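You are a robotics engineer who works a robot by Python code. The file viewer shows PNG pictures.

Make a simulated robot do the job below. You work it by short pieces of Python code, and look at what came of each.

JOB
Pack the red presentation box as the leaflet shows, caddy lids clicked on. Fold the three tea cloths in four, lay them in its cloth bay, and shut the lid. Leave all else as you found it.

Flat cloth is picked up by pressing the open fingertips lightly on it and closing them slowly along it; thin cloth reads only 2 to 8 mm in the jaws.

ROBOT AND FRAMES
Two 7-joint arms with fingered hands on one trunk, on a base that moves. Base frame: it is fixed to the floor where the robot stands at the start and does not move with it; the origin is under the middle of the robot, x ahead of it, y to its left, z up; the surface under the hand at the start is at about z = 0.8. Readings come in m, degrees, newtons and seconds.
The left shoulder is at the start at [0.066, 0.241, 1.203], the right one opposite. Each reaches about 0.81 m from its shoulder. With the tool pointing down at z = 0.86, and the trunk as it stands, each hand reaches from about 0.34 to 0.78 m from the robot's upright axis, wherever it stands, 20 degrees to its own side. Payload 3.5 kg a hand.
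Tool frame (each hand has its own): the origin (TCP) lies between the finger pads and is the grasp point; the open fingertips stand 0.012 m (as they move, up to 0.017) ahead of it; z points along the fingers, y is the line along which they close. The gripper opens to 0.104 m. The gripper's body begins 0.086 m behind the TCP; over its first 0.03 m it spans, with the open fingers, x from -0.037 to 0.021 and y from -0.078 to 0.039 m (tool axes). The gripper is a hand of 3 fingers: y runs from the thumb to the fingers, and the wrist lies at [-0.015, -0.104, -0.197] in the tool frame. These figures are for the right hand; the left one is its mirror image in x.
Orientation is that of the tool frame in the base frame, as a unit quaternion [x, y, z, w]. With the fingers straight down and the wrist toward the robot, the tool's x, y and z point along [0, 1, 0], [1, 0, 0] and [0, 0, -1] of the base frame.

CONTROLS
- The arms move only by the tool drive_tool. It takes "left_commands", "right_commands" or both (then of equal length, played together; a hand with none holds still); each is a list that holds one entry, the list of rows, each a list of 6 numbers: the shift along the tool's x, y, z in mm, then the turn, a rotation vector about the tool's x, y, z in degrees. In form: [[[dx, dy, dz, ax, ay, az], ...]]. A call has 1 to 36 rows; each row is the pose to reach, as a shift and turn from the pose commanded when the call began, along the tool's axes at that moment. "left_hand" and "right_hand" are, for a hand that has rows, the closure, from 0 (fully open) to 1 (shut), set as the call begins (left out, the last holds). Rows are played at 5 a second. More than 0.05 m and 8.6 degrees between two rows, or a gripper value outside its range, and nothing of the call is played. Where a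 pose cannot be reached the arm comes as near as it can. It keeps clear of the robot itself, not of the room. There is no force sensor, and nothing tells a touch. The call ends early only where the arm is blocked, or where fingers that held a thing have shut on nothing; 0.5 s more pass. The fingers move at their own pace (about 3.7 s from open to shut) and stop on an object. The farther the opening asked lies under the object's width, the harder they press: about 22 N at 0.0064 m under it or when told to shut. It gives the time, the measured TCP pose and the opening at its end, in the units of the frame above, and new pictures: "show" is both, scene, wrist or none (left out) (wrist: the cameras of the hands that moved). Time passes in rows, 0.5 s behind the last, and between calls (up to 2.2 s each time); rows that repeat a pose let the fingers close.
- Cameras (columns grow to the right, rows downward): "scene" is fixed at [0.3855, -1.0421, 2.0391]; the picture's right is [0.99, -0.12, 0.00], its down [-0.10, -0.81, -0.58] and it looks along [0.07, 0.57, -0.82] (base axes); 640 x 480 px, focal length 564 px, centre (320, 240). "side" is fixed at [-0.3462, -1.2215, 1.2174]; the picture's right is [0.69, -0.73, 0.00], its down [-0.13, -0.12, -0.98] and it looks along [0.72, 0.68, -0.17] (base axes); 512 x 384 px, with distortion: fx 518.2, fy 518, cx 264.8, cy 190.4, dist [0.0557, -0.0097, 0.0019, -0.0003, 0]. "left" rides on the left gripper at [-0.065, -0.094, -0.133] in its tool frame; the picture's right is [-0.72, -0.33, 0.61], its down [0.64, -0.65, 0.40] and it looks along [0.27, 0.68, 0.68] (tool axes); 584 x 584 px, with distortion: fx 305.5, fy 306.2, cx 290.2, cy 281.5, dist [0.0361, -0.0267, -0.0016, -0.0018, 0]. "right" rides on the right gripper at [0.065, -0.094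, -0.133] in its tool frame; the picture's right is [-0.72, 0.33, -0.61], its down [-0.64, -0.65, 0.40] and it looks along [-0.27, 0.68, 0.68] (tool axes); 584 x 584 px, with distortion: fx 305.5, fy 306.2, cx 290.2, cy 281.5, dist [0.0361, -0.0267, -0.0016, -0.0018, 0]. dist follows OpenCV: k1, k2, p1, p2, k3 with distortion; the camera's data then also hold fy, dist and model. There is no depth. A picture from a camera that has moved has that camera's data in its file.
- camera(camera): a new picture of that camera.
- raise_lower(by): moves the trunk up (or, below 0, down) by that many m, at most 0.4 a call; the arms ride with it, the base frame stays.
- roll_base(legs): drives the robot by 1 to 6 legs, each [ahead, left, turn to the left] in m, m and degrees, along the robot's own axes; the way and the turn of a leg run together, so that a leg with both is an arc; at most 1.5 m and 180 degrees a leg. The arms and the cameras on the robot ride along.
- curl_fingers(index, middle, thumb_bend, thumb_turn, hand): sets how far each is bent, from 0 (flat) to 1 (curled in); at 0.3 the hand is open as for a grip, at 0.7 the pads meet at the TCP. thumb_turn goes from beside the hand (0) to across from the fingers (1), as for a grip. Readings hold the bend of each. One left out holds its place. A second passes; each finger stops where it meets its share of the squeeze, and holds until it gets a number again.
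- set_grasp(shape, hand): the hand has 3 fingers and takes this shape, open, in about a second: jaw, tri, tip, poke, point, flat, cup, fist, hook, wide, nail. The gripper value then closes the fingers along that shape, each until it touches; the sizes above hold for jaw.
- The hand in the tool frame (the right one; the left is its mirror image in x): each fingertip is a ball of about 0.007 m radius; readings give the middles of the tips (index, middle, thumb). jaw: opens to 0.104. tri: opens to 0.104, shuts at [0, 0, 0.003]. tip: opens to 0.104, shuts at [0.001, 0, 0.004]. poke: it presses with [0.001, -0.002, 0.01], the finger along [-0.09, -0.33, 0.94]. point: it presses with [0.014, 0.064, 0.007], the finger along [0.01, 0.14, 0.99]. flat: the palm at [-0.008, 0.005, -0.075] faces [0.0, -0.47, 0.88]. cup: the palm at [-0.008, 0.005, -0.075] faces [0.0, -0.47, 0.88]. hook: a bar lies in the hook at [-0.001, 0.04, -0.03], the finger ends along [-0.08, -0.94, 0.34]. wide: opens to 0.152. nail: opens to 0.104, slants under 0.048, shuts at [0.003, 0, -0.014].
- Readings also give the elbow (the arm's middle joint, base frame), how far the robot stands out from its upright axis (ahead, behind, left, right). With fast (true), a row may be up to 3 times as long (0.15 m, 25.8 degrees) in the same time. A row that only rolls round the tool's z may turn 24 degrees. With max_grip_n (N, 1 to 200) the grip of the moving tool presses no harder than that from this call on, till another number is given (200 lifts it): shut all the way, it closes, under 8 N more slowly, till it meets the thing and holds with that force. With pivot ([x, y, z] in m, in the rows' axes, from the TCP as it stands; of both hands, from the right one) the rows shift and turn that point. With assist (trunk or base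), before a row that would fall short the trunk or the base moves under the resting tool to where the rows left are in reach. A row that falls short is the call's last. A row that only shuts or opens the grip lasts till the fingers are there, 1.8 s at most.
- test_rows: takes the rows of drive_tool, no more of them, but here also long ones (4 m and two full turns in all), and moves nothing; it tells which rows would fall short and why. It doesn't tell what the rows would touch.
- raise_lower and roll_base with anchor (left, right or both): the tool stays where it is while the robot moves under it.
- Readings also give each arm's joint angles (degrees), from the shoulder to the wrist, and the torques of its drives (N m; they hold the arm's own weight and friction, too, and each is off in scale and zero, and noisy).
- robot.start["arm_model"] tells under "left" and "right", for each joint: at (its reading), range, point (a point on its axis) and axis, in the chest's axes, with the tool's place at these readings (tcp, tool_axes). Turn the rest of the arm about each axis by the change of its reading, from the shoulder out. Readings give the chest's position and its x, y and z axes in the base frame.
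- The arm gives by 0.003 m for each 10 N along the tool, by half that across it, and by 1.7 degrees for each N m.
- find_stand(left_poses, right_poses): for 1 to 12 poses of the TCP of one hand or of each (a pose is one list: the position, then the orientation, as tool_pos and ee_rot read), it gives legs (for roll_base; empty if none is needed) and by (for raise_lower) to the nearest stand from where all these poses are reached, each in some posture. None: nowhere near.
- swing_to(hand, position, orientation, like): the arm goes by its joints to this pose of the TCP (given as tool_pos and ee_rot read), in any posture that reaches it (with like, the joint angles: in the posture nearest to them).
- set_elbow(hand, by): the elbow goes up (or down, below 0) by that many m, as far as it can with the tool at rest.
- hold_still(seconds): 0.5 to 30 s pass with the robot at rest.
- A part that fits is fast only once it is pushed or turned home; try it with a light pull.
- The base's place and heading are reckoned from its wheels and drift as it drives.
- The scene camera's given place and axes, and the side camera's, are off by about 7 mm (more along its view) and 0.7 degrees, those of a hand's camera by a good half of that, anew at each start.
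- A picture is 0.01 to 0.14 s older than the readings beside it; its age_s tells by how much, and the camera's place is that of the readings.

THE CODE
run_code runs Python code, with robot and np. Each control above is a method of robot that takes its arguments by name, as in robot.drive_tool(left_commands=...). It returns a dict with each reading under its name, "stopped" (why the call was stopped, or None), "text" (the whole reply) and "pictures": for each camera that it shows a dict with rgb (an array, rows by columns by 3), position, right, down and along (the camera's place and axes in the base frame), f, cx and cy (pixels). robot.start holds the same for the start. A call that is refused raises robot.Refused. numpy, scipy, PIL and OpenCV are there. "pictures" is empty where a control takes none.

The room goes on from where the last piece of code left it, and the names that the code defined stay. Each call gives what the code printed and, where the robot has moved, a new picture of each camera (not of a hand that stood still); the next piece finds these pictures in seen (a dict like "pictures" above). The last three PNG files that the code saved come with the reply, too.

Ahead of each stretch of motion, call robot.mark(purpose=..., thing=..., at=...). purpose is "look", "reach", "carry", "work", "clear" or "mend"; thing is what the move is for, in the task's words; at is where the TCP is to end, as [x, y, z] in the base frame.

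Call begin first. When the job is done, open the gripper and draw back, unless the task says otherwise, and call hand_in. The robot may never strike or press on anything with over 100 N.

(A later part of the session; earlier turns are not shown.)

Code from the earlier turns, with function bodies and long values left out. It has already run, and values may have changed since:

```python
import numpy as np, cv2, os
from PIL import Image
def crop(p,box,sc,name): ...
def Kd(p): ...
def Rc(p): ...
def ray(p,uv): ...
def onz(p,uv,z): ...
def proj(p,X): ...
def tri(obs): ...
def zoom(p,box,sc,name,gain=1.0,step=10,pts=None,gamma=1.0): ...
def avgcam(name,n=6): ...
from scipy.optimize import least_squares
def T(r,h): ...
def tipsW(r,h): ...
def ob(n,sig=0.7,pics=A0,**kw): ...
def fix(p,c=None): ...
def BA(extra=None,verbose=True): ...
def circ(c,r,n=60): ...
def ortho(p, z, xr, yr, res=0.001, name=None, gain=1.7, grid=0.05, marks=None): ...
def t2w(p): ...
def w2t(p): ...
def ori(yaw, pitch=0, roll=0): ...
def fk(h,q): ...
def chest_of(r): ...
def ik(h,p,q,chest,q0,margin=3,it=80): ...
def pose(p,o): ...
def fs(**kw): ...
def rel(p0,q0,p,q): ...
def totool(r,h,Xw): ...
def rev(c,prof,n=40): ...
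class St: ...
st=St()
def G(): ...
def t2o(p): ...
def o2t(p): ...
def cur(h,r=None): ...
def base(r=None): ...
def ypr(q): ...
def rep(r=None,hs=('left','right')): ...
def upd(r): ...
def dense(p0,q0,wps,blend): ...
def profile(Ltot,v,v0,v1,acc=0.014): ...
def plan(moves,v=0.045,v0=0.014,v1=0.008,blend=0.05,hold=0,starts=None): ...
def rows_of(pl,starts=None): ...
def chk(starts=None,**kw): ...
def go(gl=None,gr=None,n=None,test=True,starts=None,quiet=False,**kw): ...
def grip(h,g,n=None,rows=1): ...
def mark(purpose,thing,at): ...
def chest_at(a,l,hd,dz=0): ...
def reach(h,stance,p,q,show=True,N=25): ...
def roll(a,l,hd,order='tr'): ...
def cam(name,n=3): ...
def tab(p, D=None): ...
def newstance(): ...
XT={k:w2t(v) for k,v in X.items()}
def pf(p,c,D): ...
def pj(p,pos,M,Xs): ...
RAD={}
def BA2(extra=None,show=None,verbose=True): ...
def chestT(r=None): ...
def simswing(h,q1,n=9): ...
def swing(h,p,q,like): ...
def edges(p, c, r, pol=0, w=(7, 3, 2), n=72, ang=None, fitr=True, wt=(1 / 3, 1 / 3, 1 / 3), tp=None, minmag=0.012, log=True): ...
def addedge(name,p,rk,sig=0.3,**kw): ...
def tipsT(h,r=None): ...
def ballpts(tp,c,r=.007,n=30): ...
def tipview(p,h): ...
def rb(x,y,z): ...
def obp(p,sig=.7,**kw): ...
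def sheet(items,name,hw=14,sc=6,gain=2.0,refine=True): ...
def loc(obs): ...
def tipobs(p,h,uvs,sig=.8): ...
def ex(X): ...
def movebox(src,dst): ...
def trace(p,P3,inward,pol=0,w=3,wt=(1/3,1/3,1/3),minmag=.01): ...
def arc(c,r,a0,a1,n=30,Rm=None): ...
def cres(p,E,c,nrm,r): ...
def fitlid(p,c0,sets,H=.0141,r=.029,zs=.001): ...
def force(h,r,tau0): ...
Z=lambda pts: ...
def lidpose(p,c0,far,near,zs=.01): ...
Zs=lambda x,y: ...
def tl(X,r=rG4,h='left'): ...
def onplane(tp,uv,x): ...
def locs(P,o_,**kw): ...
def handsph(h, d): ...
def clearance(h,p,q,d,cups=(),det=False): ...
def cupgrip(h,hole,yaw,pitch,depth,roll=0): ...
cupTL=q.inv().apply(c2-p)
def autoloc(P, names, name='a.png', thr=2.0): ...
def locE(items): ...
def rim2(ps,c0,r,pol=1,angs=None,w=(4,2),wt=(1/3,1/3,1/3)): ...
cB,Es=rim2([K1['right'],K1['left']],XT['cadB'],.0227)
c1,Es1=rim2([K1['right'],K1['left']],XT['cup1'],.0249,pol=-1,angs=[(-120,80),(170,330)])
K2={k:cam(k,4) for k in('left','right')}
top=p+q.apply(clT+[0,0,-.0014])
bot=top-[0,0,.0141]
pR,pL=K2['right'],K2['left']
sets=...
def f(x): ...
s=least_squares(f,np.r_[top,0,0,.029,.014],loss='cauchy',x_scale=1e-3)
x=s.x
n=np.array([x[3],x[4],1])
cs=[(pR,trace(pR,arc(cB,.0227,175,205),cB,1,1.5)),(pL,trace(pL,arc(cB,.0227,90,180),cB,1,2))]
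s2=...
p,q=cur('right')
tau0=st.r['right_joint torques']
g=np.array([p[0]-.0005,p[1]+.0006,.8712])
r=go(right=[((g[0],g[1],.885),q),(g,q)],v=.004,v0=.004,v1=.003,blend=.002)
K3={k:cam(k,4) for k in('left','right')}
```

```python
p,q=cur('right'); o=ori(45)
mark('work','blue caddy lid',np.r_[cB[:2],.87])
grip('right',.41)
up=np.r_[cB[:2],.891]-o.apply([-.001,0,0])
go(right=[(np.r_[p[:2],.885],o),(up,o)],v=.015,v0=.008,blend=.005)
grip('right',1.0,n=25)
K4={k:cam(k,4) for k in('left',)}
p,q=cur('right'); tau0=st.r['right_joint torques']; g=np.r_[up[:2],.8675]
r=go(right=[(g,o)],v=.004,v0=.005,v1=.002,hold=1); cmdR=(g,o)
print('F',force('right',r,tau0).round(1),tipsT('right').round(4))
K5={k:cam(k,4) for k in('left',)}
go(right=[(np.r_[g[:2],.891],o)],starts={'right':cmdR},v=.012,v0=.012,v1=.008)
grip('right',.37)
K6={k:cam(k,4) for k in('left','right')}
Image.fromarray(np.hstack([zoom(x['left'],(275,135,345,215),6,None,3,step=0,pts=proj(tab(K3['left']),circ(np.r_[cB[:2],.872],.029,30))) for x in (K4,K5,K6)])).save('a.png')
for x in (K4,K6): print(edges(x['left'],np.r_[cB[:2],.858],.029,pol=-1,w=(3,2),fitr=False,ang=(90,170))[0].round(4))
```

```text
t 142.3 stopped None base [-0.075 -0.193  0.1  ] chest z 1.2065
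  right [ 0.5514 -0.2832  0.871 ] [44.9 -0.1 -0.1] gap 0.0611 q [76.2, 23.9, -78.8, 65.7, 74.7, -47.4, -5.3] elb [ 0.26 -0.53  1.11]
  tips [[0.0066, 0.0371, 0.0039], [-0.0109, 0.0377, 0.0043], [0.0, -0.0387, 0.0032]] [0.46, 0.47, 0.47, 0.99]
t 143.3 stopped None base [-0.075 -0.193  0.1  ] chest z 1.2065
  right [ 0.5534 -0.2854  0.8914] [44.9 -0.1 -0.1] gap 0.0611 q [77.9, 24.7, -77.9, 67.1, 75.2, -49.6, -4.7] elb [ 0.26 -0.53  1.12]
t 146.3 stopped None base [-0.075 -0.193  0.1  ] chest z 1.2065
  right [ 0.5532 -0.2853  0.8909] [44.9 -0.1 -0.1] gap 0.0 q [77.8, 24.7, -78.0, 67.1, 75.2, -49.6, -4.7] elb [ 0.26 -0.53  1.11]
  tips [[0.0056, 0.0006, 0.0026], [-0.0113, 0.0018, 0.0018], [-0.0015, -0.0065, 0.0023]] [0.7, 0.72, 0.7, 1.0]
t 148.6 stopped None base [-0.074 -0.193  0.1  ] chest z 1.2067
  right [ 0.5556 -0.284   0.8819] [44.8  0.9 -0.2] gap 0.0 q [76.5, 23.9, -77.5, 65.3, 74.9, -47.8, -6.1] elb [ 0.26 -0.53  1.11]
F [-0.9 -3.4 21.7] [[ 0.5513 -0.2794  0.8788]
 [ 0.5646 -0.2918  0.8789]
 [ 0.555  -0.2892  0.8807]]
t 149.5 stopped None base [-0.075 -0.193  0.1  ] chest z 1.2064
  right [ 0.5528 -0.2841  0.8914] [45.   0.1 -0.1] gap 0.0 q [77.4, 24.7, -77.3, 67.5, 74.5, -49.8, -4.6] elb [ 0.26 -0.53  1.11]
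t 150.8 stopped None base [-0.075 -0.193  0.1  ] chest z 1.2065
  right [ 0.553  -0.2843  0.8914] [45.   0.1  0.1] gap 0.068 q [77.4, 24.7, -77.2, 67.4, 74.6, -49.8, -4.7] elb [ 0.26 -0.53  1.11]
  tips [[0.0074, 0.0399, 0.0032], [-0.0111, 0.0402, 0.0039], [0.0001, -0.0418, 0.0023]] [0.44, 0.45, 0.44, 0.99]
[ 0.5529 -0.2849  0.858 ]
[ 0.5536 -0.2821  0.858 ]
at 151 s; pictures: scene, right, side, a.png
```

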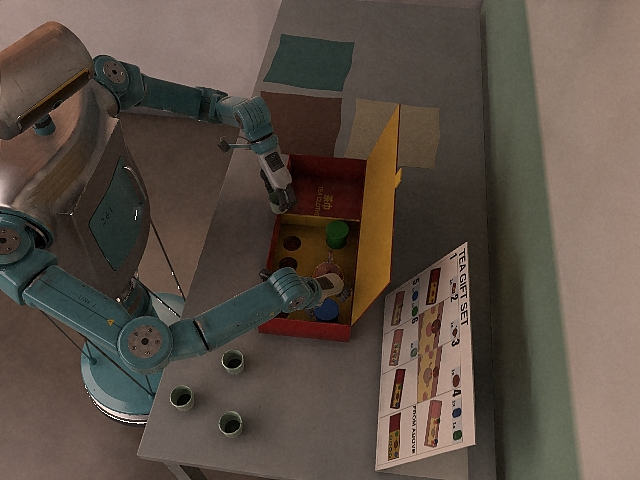

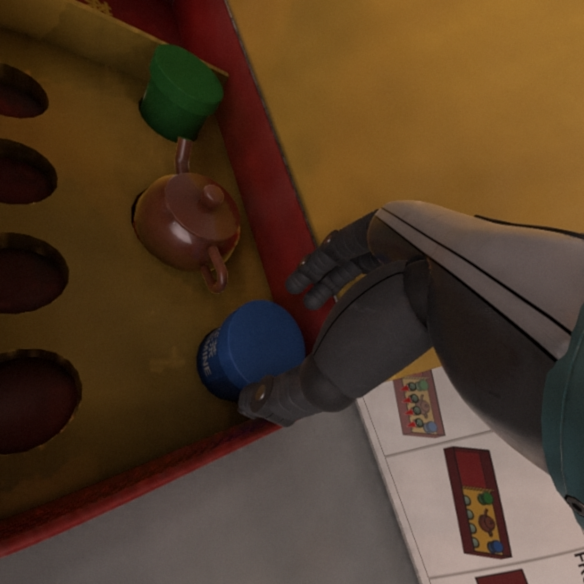

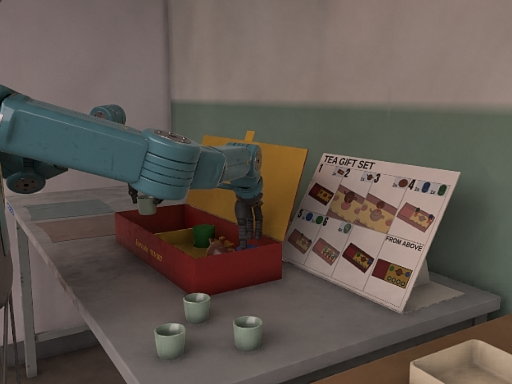

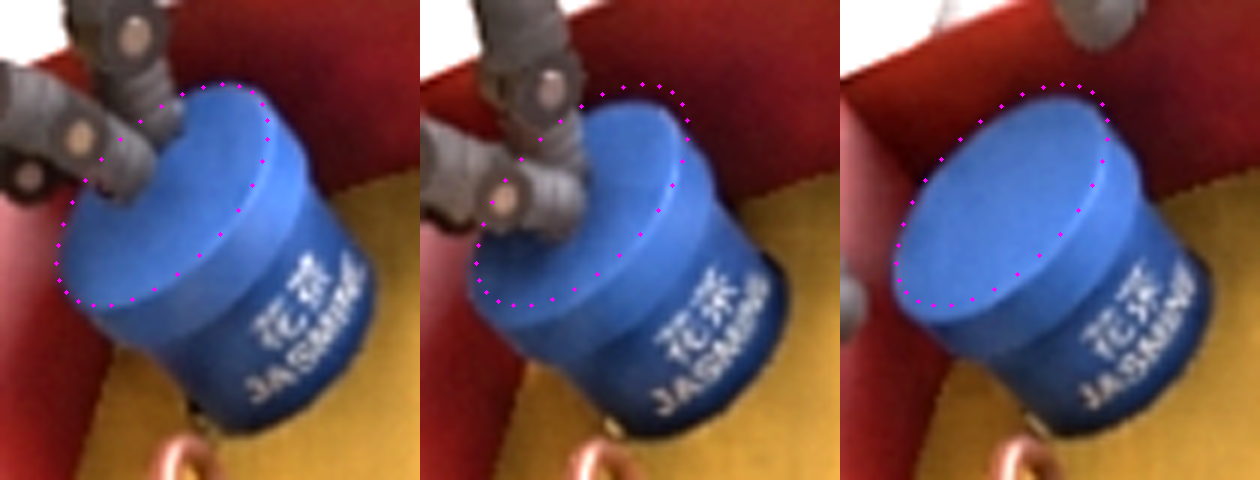

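```python
c,Es=rim2([K6['right'],K6['left']],np.r_[.555,-.284,.8705],.029,pol=0,angs=[(0,120),(-100,30)],w=(3,2))
g=np.r_[c[:2],.8685]-o.apply([-.0025,-.001,0])
assert np.linalg.norm(c[:2]-cB[:2])<.004
mark('work','blue caddy lid',g)
go(right=[(g+[0,0,.015],o),(g,o)],v=.012,v0=.008,v1=.005,blend=.003)
grip('right',.6,n=9)
H1={k_:cam(k_,3) for k_ in('left','right')}
p,q=cur('right'); go(right=[(p+[0,0,.006],q)],v=.003,v0=.003,v1=.003)
H2={k_:cam(k_,3) for k_ in('left','right')}
Image.fromarray(np.hstack([zoom(x['right'],(195,280,335,420),4,None,3,step=10) for x in (H1,H2)])).save('b.png')
Image.fromarray(np.hstack([zoom(x['left'],(275,135,345,215),7,None,3,step=10) for x in (H1,H2)])).save('a.png')
```

```text
[array([ 0.5556, -0.2838,  0.8705]), array([ 0.5557, -0.2846,  0.8705])] [72, 72]
-> [ 0.5552 -0.284   0.871 ]
t 151.9 stopped None base [-0.075 -0.193  0.1  ] chest z 1.2065
  right [ 0.5545 -0.2818  0.8687] [45.   0.1  0.1] gap 0.0683 q [75.3, 23.0, -77.3, 64.2, 74.2, -47.6, -6.6] elb [ 0.26 -0.52  1.1 ]
t 153.3 stopped None base [-0.075 -0.193  0.1  ] chest z 1.2065
  right [ 0.5545 -0.282   0.8683] [44.9  0.1  0.1] gap 0.051 q [75.3, 23.1, -77.3, 64.2, 74.2, -47.6, -6.6] elb [ 0.26 -0.52  1.1 ]
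  tips [[0.006, 0.0309, 0.0045], [-0.0113, 0.0308, 0.0037], [0.0, -0.0365, 0.0031]] [0.52, 0.51, 0.5, 1.0]
t 154.4 stopped None base [-0.075 -0.193  0.1  ] chest z 1.2065
  right [ 0.5548 -0.2821  0.8744] [44.9  0.1  0.1] gap 0.051 q [75.8, 23.3, -77.1, 64.8, 74.2, -48.3, -6.2] elb [ 0.26 -0.53  1.1 ]
at 154 s; pictures: scene, right, side, b.png, a.png
```

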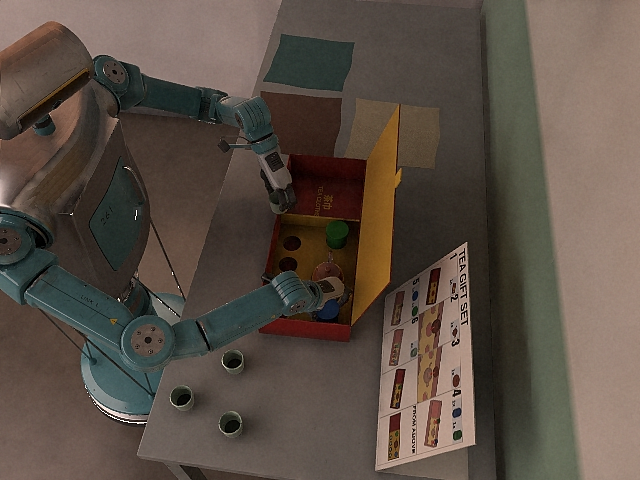

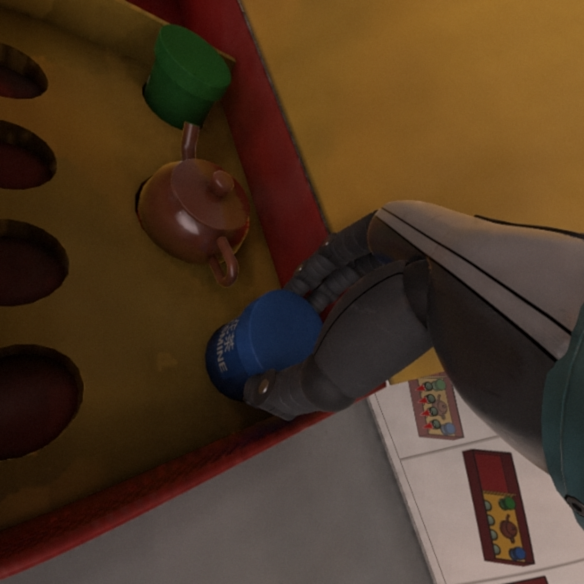

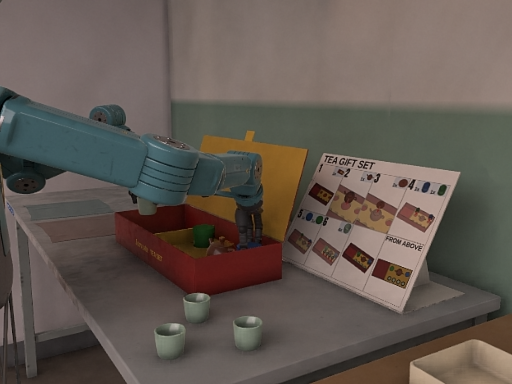

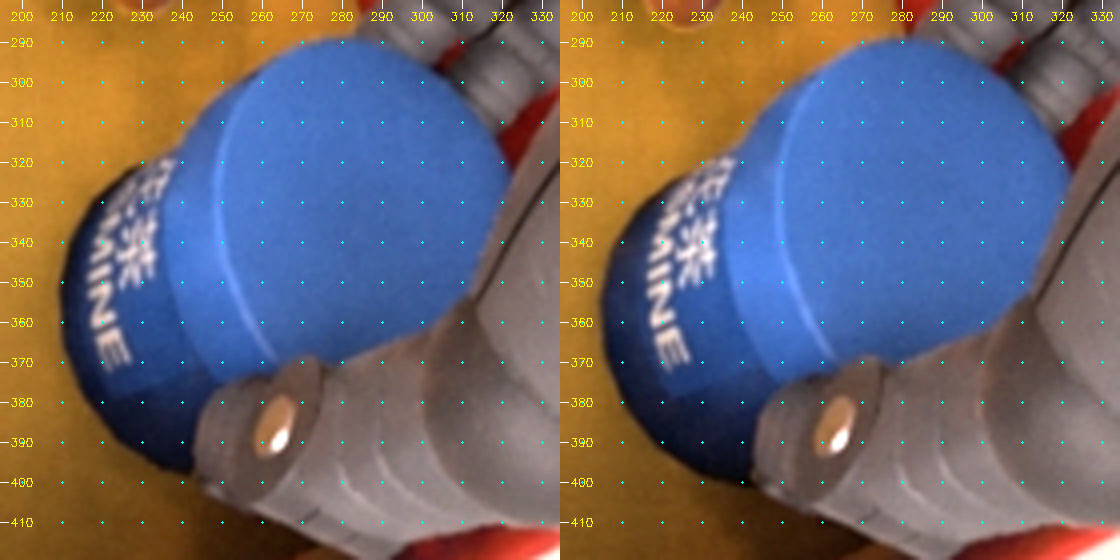

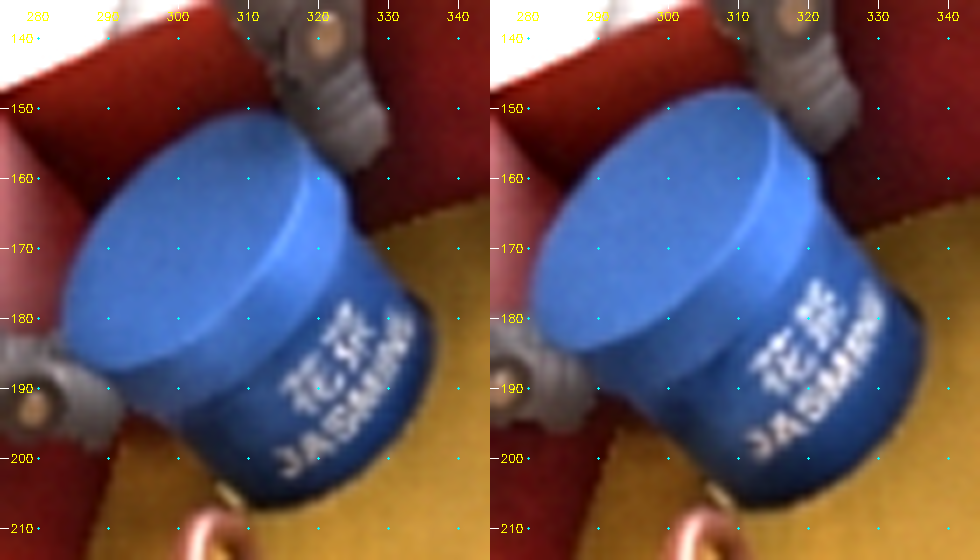

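```python
p,q=cur('right'); mark('work','blue caddy lid',p-[0,0,.006])
go(right=[(p-[0,0,.0062],q)],v=.003,v0=.003,v1=.003)
mark('clear','blue caddy lid',p+[0,0,.08]); grip('right',.39)
XT['cup1']=np.r_[c1[:2],.8422]
p,q=cur('right'); orr=ori(35); gr=np.r_[XT['cup1'][:2],.8368]-orr.apply([-.002,-.0025,0])
ol=ori(-62); gl_=np.r_[XT['h1'][:2],.8405]-ol.apply([cupTL[0],cupTL[1],0])
mark('carry','cup',gl_)
r=go(right=[(p+[-.002,0,.075],q),(gr+[.01,.005,.105],orr),(gr+[0,0,.045],orr)],left=[(gl_+[-.003,.003,.10],ol),(gl_+[0,0,.025],ol)],blend=.03,v=.04)
L1={k:cam(k,3) for k in('left','right')}
def cupfit(p,h,T_,angs):
    pp,q=cur(h); top=pp+q.apply(T_); bot=top-[0,0,.042]
    return top,bot
pp,q=cur('left'); top=pp+q.apply(cupTL); bot=top-[0,0,.0415]
ct,rr,E=edges(L1['left'],top,.0249,pol=-1,w=(3,2),ang=(-150,-40),fitr=False); print('top',ct.round(4),top.round(4),len(E),'hole',XT['h1'].round(4))
for n_ in('h2','h3'): print(n_,(edges(L1['left'],XT[n_],RAD['hc'],pol=1,w=(3,2),fitr=False)[0]-XT[n_]).round(4))
zoom(L1['left'],(245,270,395,420),6,'a.png',2.5,step=0,pts=np.vstack([E,proj(tab(L1['left']),np.vstack([circ(XT['h1'],.0241),circ(bot,.019,30)]))]))
cr,rr,E=edges(L1['right'],XT['cup1'],.0249,pol=-1,w=(4,2),ang=(-60,120),fitr=False); print('cup1',cr.round(4),XT['cup1'].round(4),len(E))
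zoom(L1['right'],(190,285,320,415),6,'b.png',2.2,step=0,pts=proj(tab(L1['right']),circ(cr,.0249)))
```

```text
t 155.6 stopped None base [-0.075 -0.193  0.1  ] chest z 1.2065
  right [ 0.5548 -0.2818  0.8685] [45.   0.1  0.1] gap 0.0504 q [75.2, 23.0, -77.1, 64.1, 74.2, -47.7, -6.8] elb [ 0.26 -0.52  1.1 ]
t 156.8 stopped None base [-0.075 -0.193  0.1  ] chest z 1.2065
  right [ 0.5548 -0.2817  0.8686] [45.   0.1  0.1] gap 0.064 q [75.2, 22.9, -77.1, 64.1, 74.1, -47.7, -6.7] elb [ 0.26 -0.52  1.1 ]
  tips [[0.0068, 0.0399, 0.0043], [-0.0105, 0.0387, 0.0047], [0.0009, -0.0401, 0.0034]] [0.46, 0.46, 0.45, 0.99]
t 159.9 stopped None base [-0.075 -0.193  0.1  ] chest z 1.207
  left [ 0.4336 -0.0777  0.8654] [-61.9  -0.2   0.3] gap 0.037 q [44.2, 27.9, -38.8, 95.7, 58.6, -73.6, -23.2] elb [0.17 0.17 1.  ]
  right [ 0.3594 -0.4241  0.8812] [35.6 -0.1 -0.2] gap 0.0636 q [65.3, 69.7, -80.1, 124.0, 52.6, -45.7, 28.1] elb [ 0.11 -0.7   1.14]
top [ 0.4344 -0.0741  0.8712] [ 0.4342 -0.0748  0.8712] 69 hole [ 0.4345 -0.0753  0.8205]
h2 [0.0002 0.0007 0.    ]
h3 [0.0002 0.0005 0.    ]
cup1 [ 0.3581 -0.4263  0.8422] [ 0.3586 -0.4262  0.8422] 64
at 160 s; pictures: scene, right, left, side, a.png, b.png
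```

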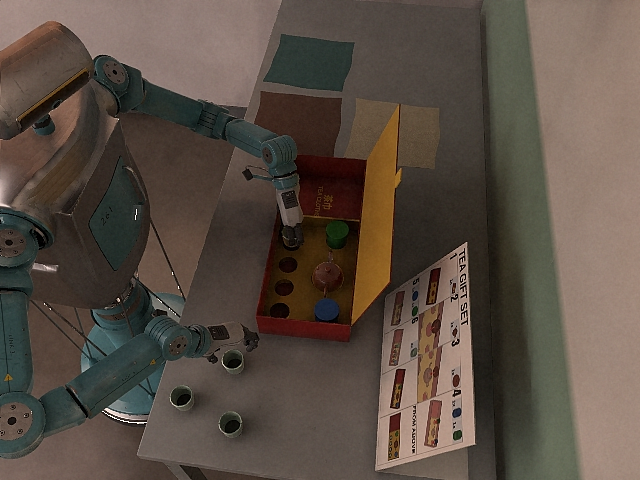

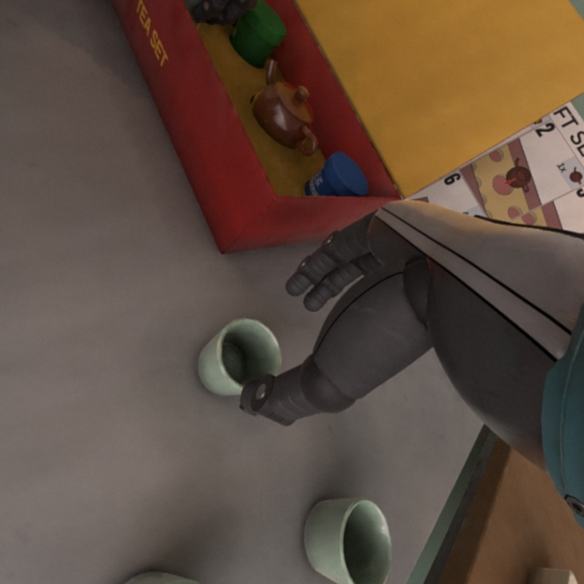

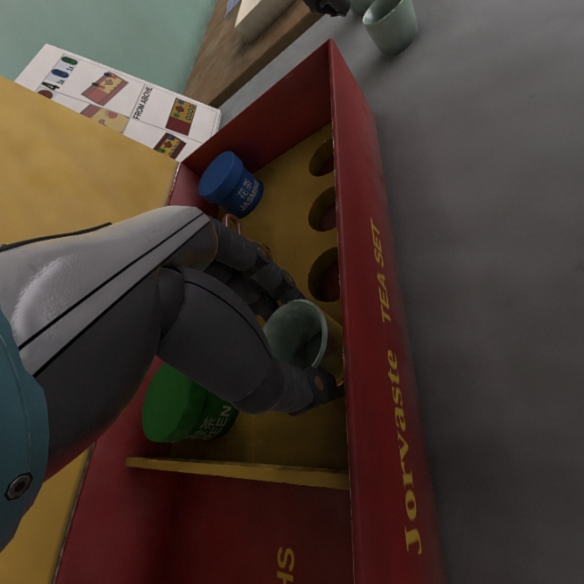

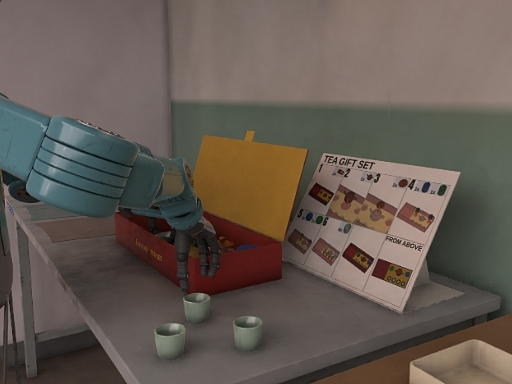

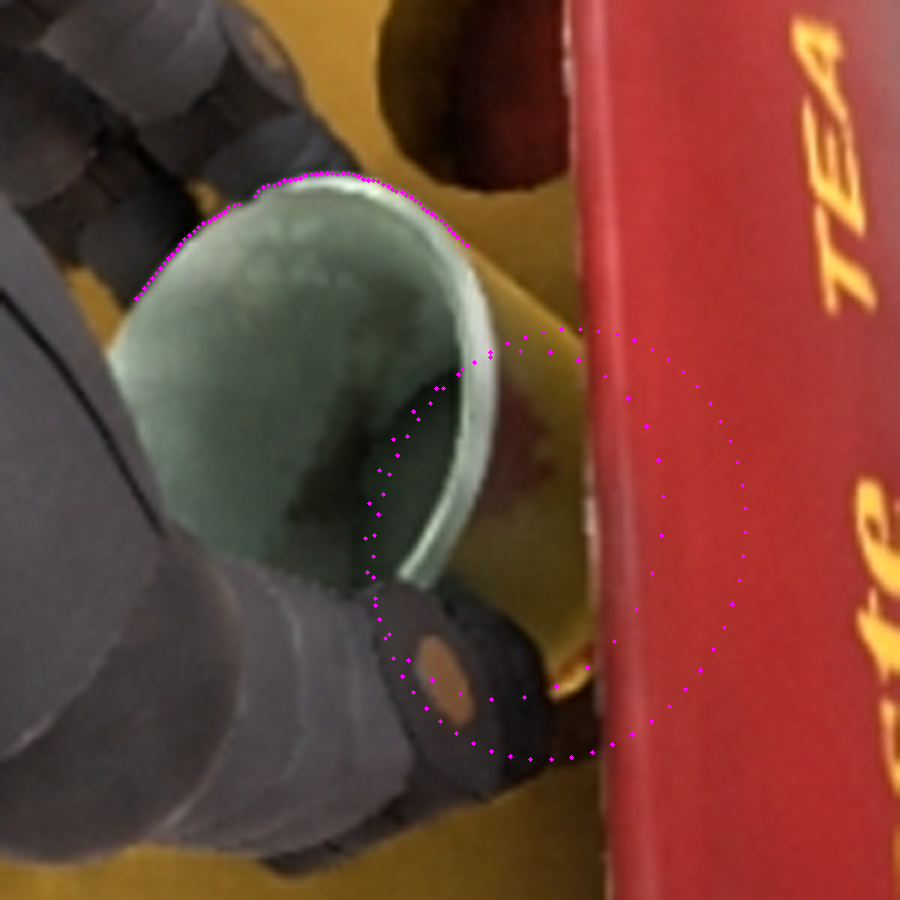

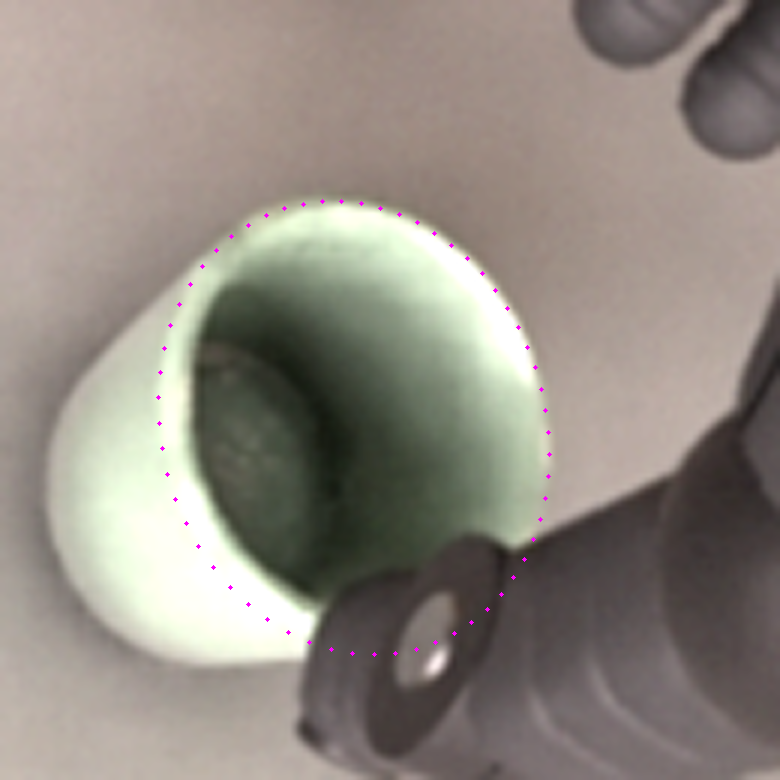

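```python
pl_,ql_=cur('left'); gl_=np.array([pl_[0]+.0003,pl_[1]-.0006,.8402]); XT['cup1']=cr.copy()
gr=np.r_[cr[:2],.8368]-orr.apply([-.002,-.0025,0])
mark('carry','cup',gl_)
r=go(left=[(gl_+[0,0,.018],ol),(gl_,ol)],right=[(gr+[0,0,.03],orr),(gr,orr)],v=.014,v0=.01,v1=.004,blend=.006,gr=.34)
assert cur('left')[0][2]<.8435
mark('reach','cup',gr)
r=upd(robot.drive_tool(left_commands=[[[0]*6]],right_commands=[[[0]*6]],left_hand=.54,right_hand=.72,max_grip_n=9)); rep(); print(r['left_fingertips'],r['right_fingertips'])
L2={k:cam(k,3) for k in('left','right')}
p,q=cur('right'); c2,rr,E=edges(L2['right'],cr,.0249,pol=-1,w=(4,2),ang=(20,130),fitr=False); cupT=q.inv().apply(c2-p); print(c2.round(4),cupT.round(4),len(E))
zoom(L2['right'],(205,275,335,405),6,'b.png',2.2,step=0,pts=E)
zoom(L2['left'],(245,270,395,420),6,'a.png',2.5,step=0,pts=proj(tab(L2['left']),circ(np.r_[XT['h1'][:2],.8462],.0249)))
```

```text
t 161.2 stopped None base [-0.075 -0.193  0.1  ] chest z 1.207
  left [ 0.4348 -0.079   0.8404] [-61.8   0.2   0.1] gap 0.0374 q [42.3, 27.2, -39.4, 92.8, 58.0, -70.1, -25.9] elb [0.17 0.17 0.99]
  right [ 0.3592 -0.4229  0.8365] [34.9  0.1  0.3] gap 0.0693 q [59.6, 66.9, -81.4, 119.3, 45.7, -40.6, 30.4] elb [ 0.11 -0.7   1.12]
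t 162.7 stopped None base [-0.075 -0.193  0.1  ] chest z 1.207
  left [ 0.4344 -0.0791  0.8401] [-62.    0.1  -0.4] gap 0.0466 q [42.5, 27.1, -39.4, 92.4, 58.4, -70.3, -26.0] elb [0.17 0.17 0.99]
  right [ 0.3591 -0.4229  0.8364] [35.   0.1  0.3] gap 0.0405 q [59.5, 66.9, -81.4, 119.3, 45.7, -40.6, 30.4] elb [ 0.11 -0.7   1.12]
[[-0.0063, 0.0311, 0.0046], [0.011, 0.0313, 0.005], [-0.0001, -0.0319, 0.0022]] [[0.0063, 0.0258, 0.0039], [-0.0113, 0.0259, 0.0037], [0.0001, -0.0299, 0.0026]]
[ 0.3602 -0.4256  0.8422] [-0.0028 -0.0006 -0.0058] 50
at 163 s; pictures: scene, right, left, side, b.png, a.png
```

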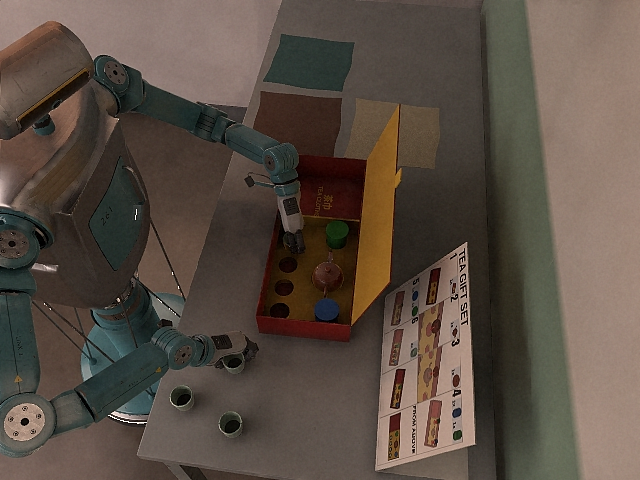

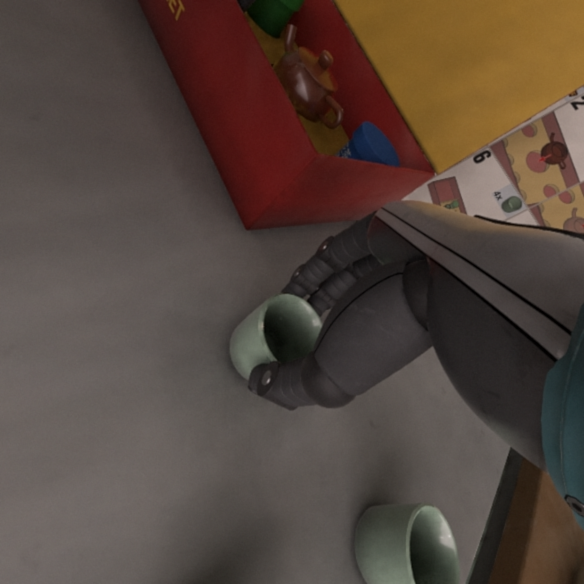

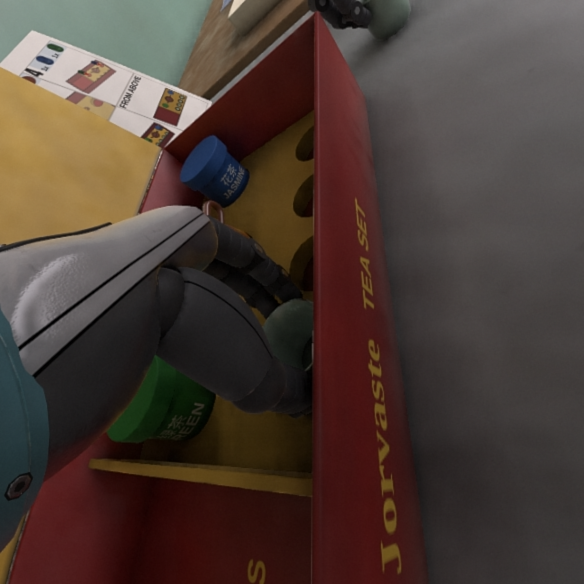

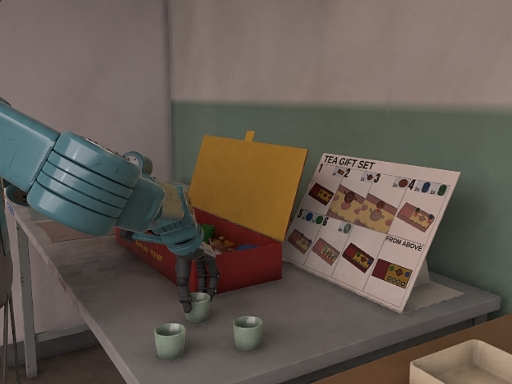

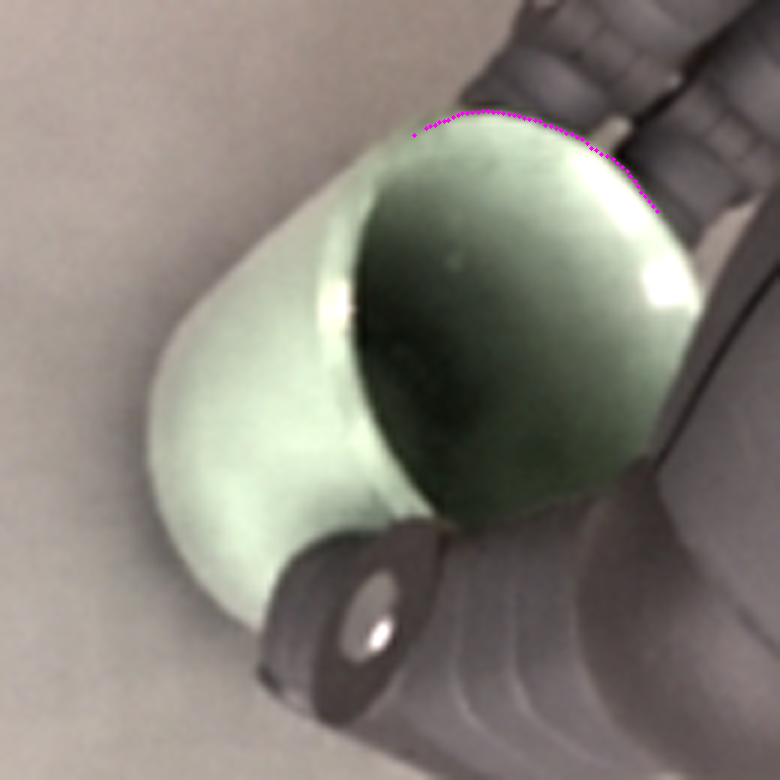

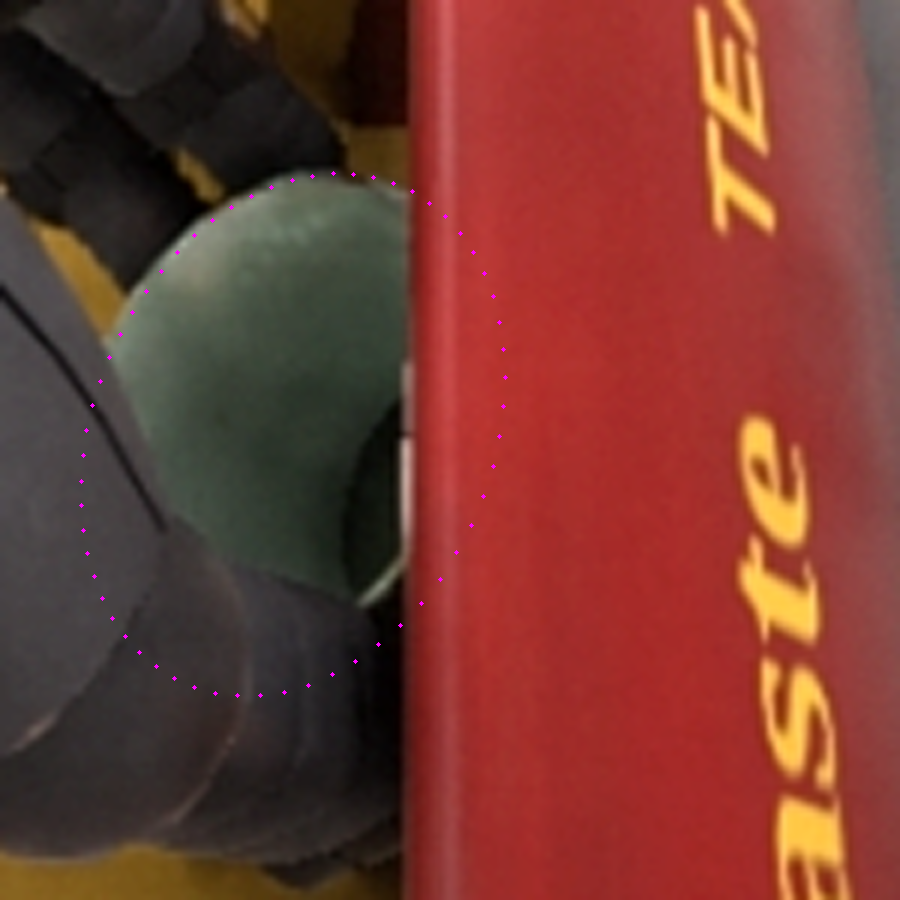

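```python
pl_,ql_=cur('left'); p,q=cur('right'); cupT=np.array([-.0025,-.0012,-.0058]); o=ori(58)
g=np.r_[XT['h4'][:2],.8402]-o.apply([cupT[0],cupT[1],0])
mark('carry','cup',g)
r=go(left=[(pl_+ql_.apply([0,-.0015,-.01]),ql_),(pl_+[.002,.002,.09],ql_),((.44,.08,.965),ori(-60))],right=[(p+[0,0,.11],q),(g+[0,-.005,.107],o),(g+[0,0,.025],o)],gl=.47,blend=.03,v=.04,v0=.005,v1=.006)
def cupcheck(hole,angR=(50,150)):
    L={k:cam(k,3) for k in('left','right')}
    pp,q=cur('right'); top=pp+q.apply(cupT); bot=top-[0,0,.0415]
    ct,Es=rim2([L['right'],L['left']],top,.0249,pol=-1,angs=[angR,(200,340)],w=(3,2)); print('pred',top.round(4),'hole',XT[hole].round(4))
    zoom(L['right'],(195,270,345,420),5,'a.png',2.5,step=0,pts=np.vstack([Es[0],proj(tab(L['right']),np.vstack([circ(XT[hole],.0241),circ(bot,.019,30)]))]))
    u=proj(tab(L['left']),top).astype(int)
    zoom(L['left'],(max(0,u[0]-60),max(0,u[1]-50),min(584,u[0]+60),u[1]+110),6,'b.png',2.5,step=0,pts=np.vstack([Es[1],proj(tab(L['left']),np.vstack([circ(XT[hole],.0241),circ(bot,.019,30)]))]))
    return ct,L
ct,L3=cupcheck('h4')
```

```text
t 165.5 stopped None base [-0.075 -0.193  0.1  ] chest z 1.2069
  left [0.4398 0.0803 0.9649] [-60.1   0.    0. ] gap 0.0544 q [48.4, 45.5, -24.0, 95.6, 78.6, -84.9, -33.3] elb [0.15 0.26 1.06]
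  right [ 0.4383 -0.2783  0.8653] [57.6  0.1  0. ] gap 0.0399 q [72.2, 37.9, -82.1, 95.9, 69.4, -47.3, 0.3] elb [ 0.23 -0.59  1.1 ]
[array([ 0.4398, -0.2795,  0.8711]), array([ 0.4394, -0.2829,  0.8711])] [49, 66]
-> [ 0.4386 -0.2803  0.8724]
pred [ 0.4398 -0.2807  0.8711] hole [ 0.439  -0.28    0.8208]
at 166 s; pictures: scene, right, left, side, a.png, b.png
```

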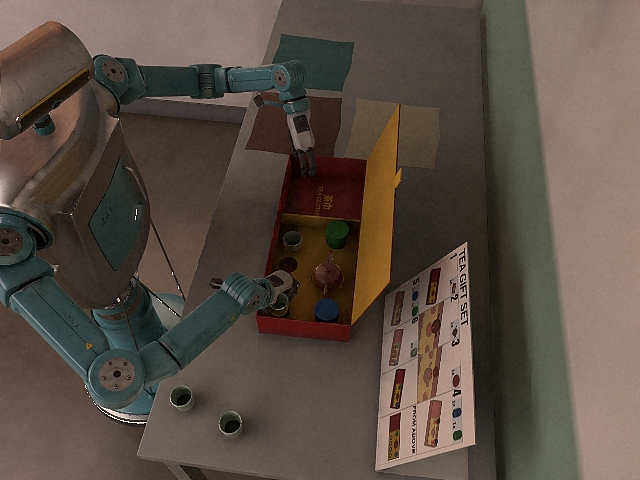

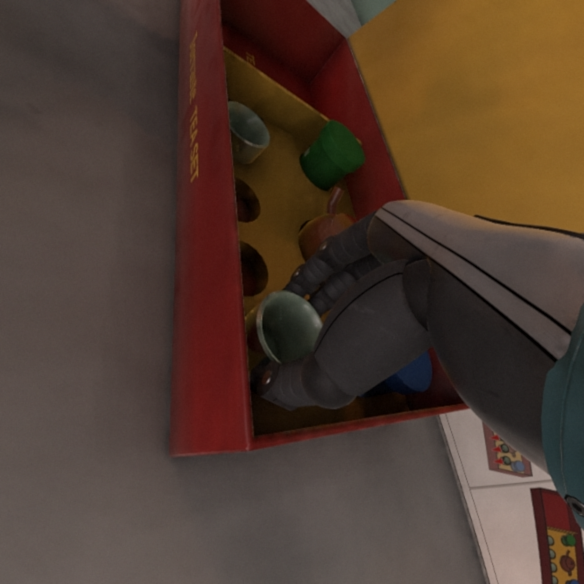

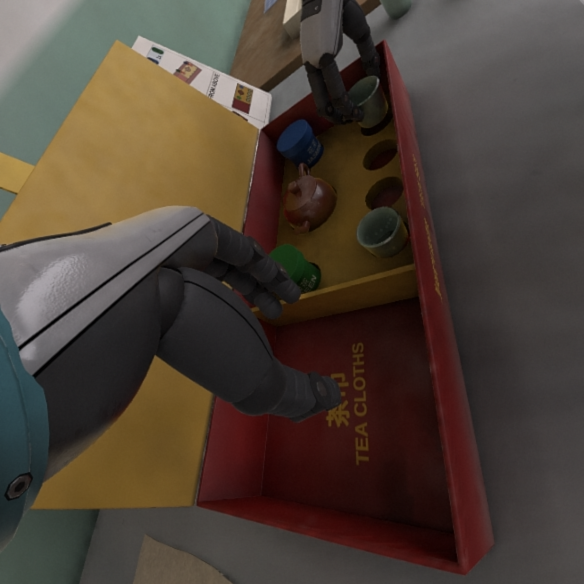

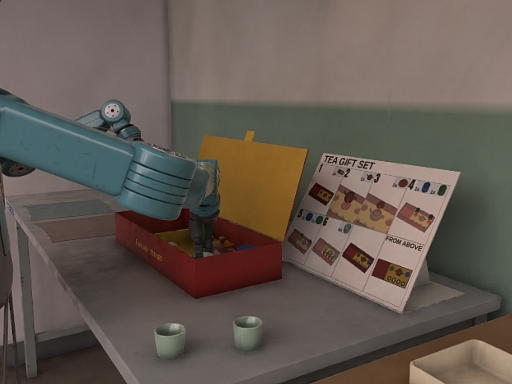

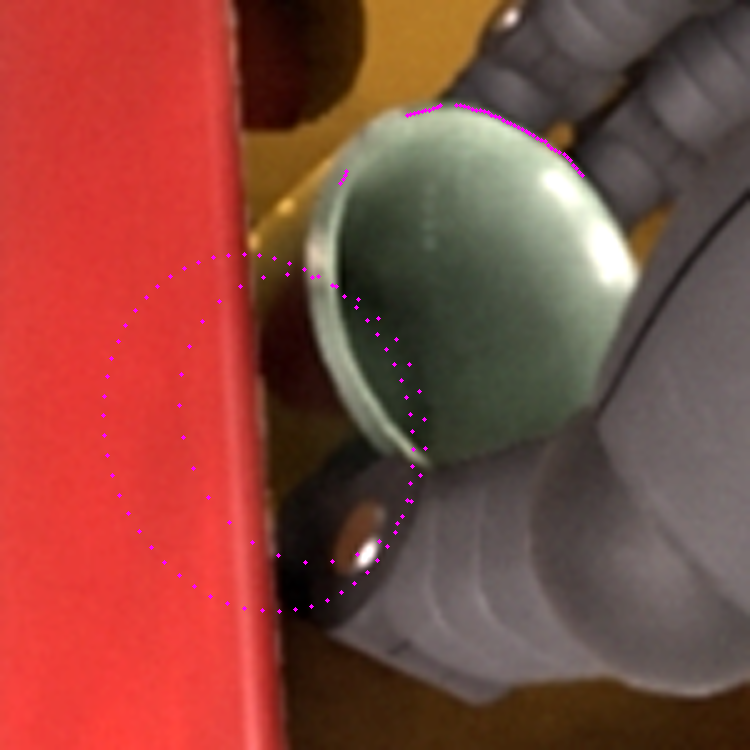

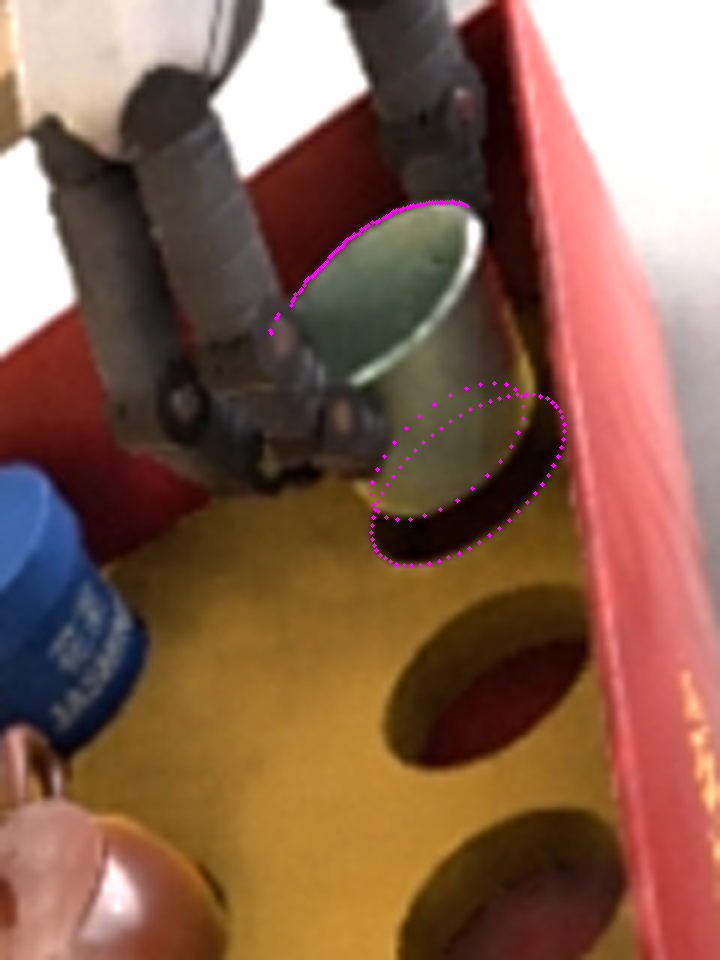

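```python
def setcup(ct,hole,o,nxt,orr):
    p,q=cur('right'); d=(XT[hole]-ct)[:2]; assert np.abs(d).max()<.004
    g=np.r_[p[:2]+d*.8,p[2]-(ct[2]-.8462)]; mark('carry','cup',g)
    go(right=[(g+[0,0,.018],o),(g,o)],v=.009,v0=.007,v1=.003,blend=.005)
    p,q=cur('right'); assert p[2]<g[2]+.003
    mark('clear','cup',p+[0,0,.08]); grip('right',.5)
    if nxt is None: return
    gr=np.r_[XT[nxt][:2],.8368]-orr.apply([-.0025,-.0015,0]); mark('reach','cup',gr)
    W=[(p+[0,0,.085],q),(gr+[.005,.02,.09],orr),(gr+[0,0,.045],orr)]
    go(right=W,blend=.03,v=.045,v0=.007)
    L=cam('right',3)
    cr,rr,E=edges(L,np.r_[XT[nxt][:2],.8422],.0249,pol=-1,w=(5,3,2),ang=(-60,120),fitr=False); print(nxt,cr.round(4),XT[nxt].round(4),len(E)); XT[nxt]=cr
    zoom(L,(190,285,320,415),5,'c.png',2.2,step=0,pts=proj(tab(L),circ(cr,.0249)))
orr=ori(40)
setcup(ct,'h4',o,'cup3',orr)
Ll=cam('left',3); zoom(Ll,(260,50,440,290),4,'b.png',2.5,step=0)
```

```text
t 166.6 stopped None base [-0.075 -0.193  0.1  ] chest z 1.2069
  right [ 0.4382 -0.2778  0.8398] [58.2  0.1  0. ] gap 0.0399 q [69.6, 36.8, -82.7, 93.0, 68.7, -44.7, -2.1] elb [ 0.22 -0.59  1.09]
t 167.8 stopped None base [-0.075 -0.193  0.1  ] chest z 1.2069
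  right [ 0.4382 -0.2777  0.8398] [58.2  0.1  0. ] gap 0.0512 q [69.6, 36.7, -82.7, 93.0, 68.6, -44.7, -2.0] elb [ 0.22 -0.59  1.09]
  tips [[0.0052, 0.0314, 0.0034], [-0.0123, 0.0329, 0.0041], [0.0, -0.0353, 0.0029]] [0.5, 0.5, 0.5, 1.0]
t 170.8 stopped None base [-0.075 -0.193  0.1  ] chest z 1.207
  right [ 0.3867 -0.563   0.8821] [40.   0.2 -0.1] gap 0.0512 q [65.6, 80.1, -78.1, 103.3, 95.6, -37.3, -25.3] elb [ 0.06 -0.72  1.17]
cup3 [ 0.3862 -0.5673  0.8422] [ 0.3875 -0.5657  0.842 ] 62
at 171 s; pictures: scene, right, side, c.png, b.png
```

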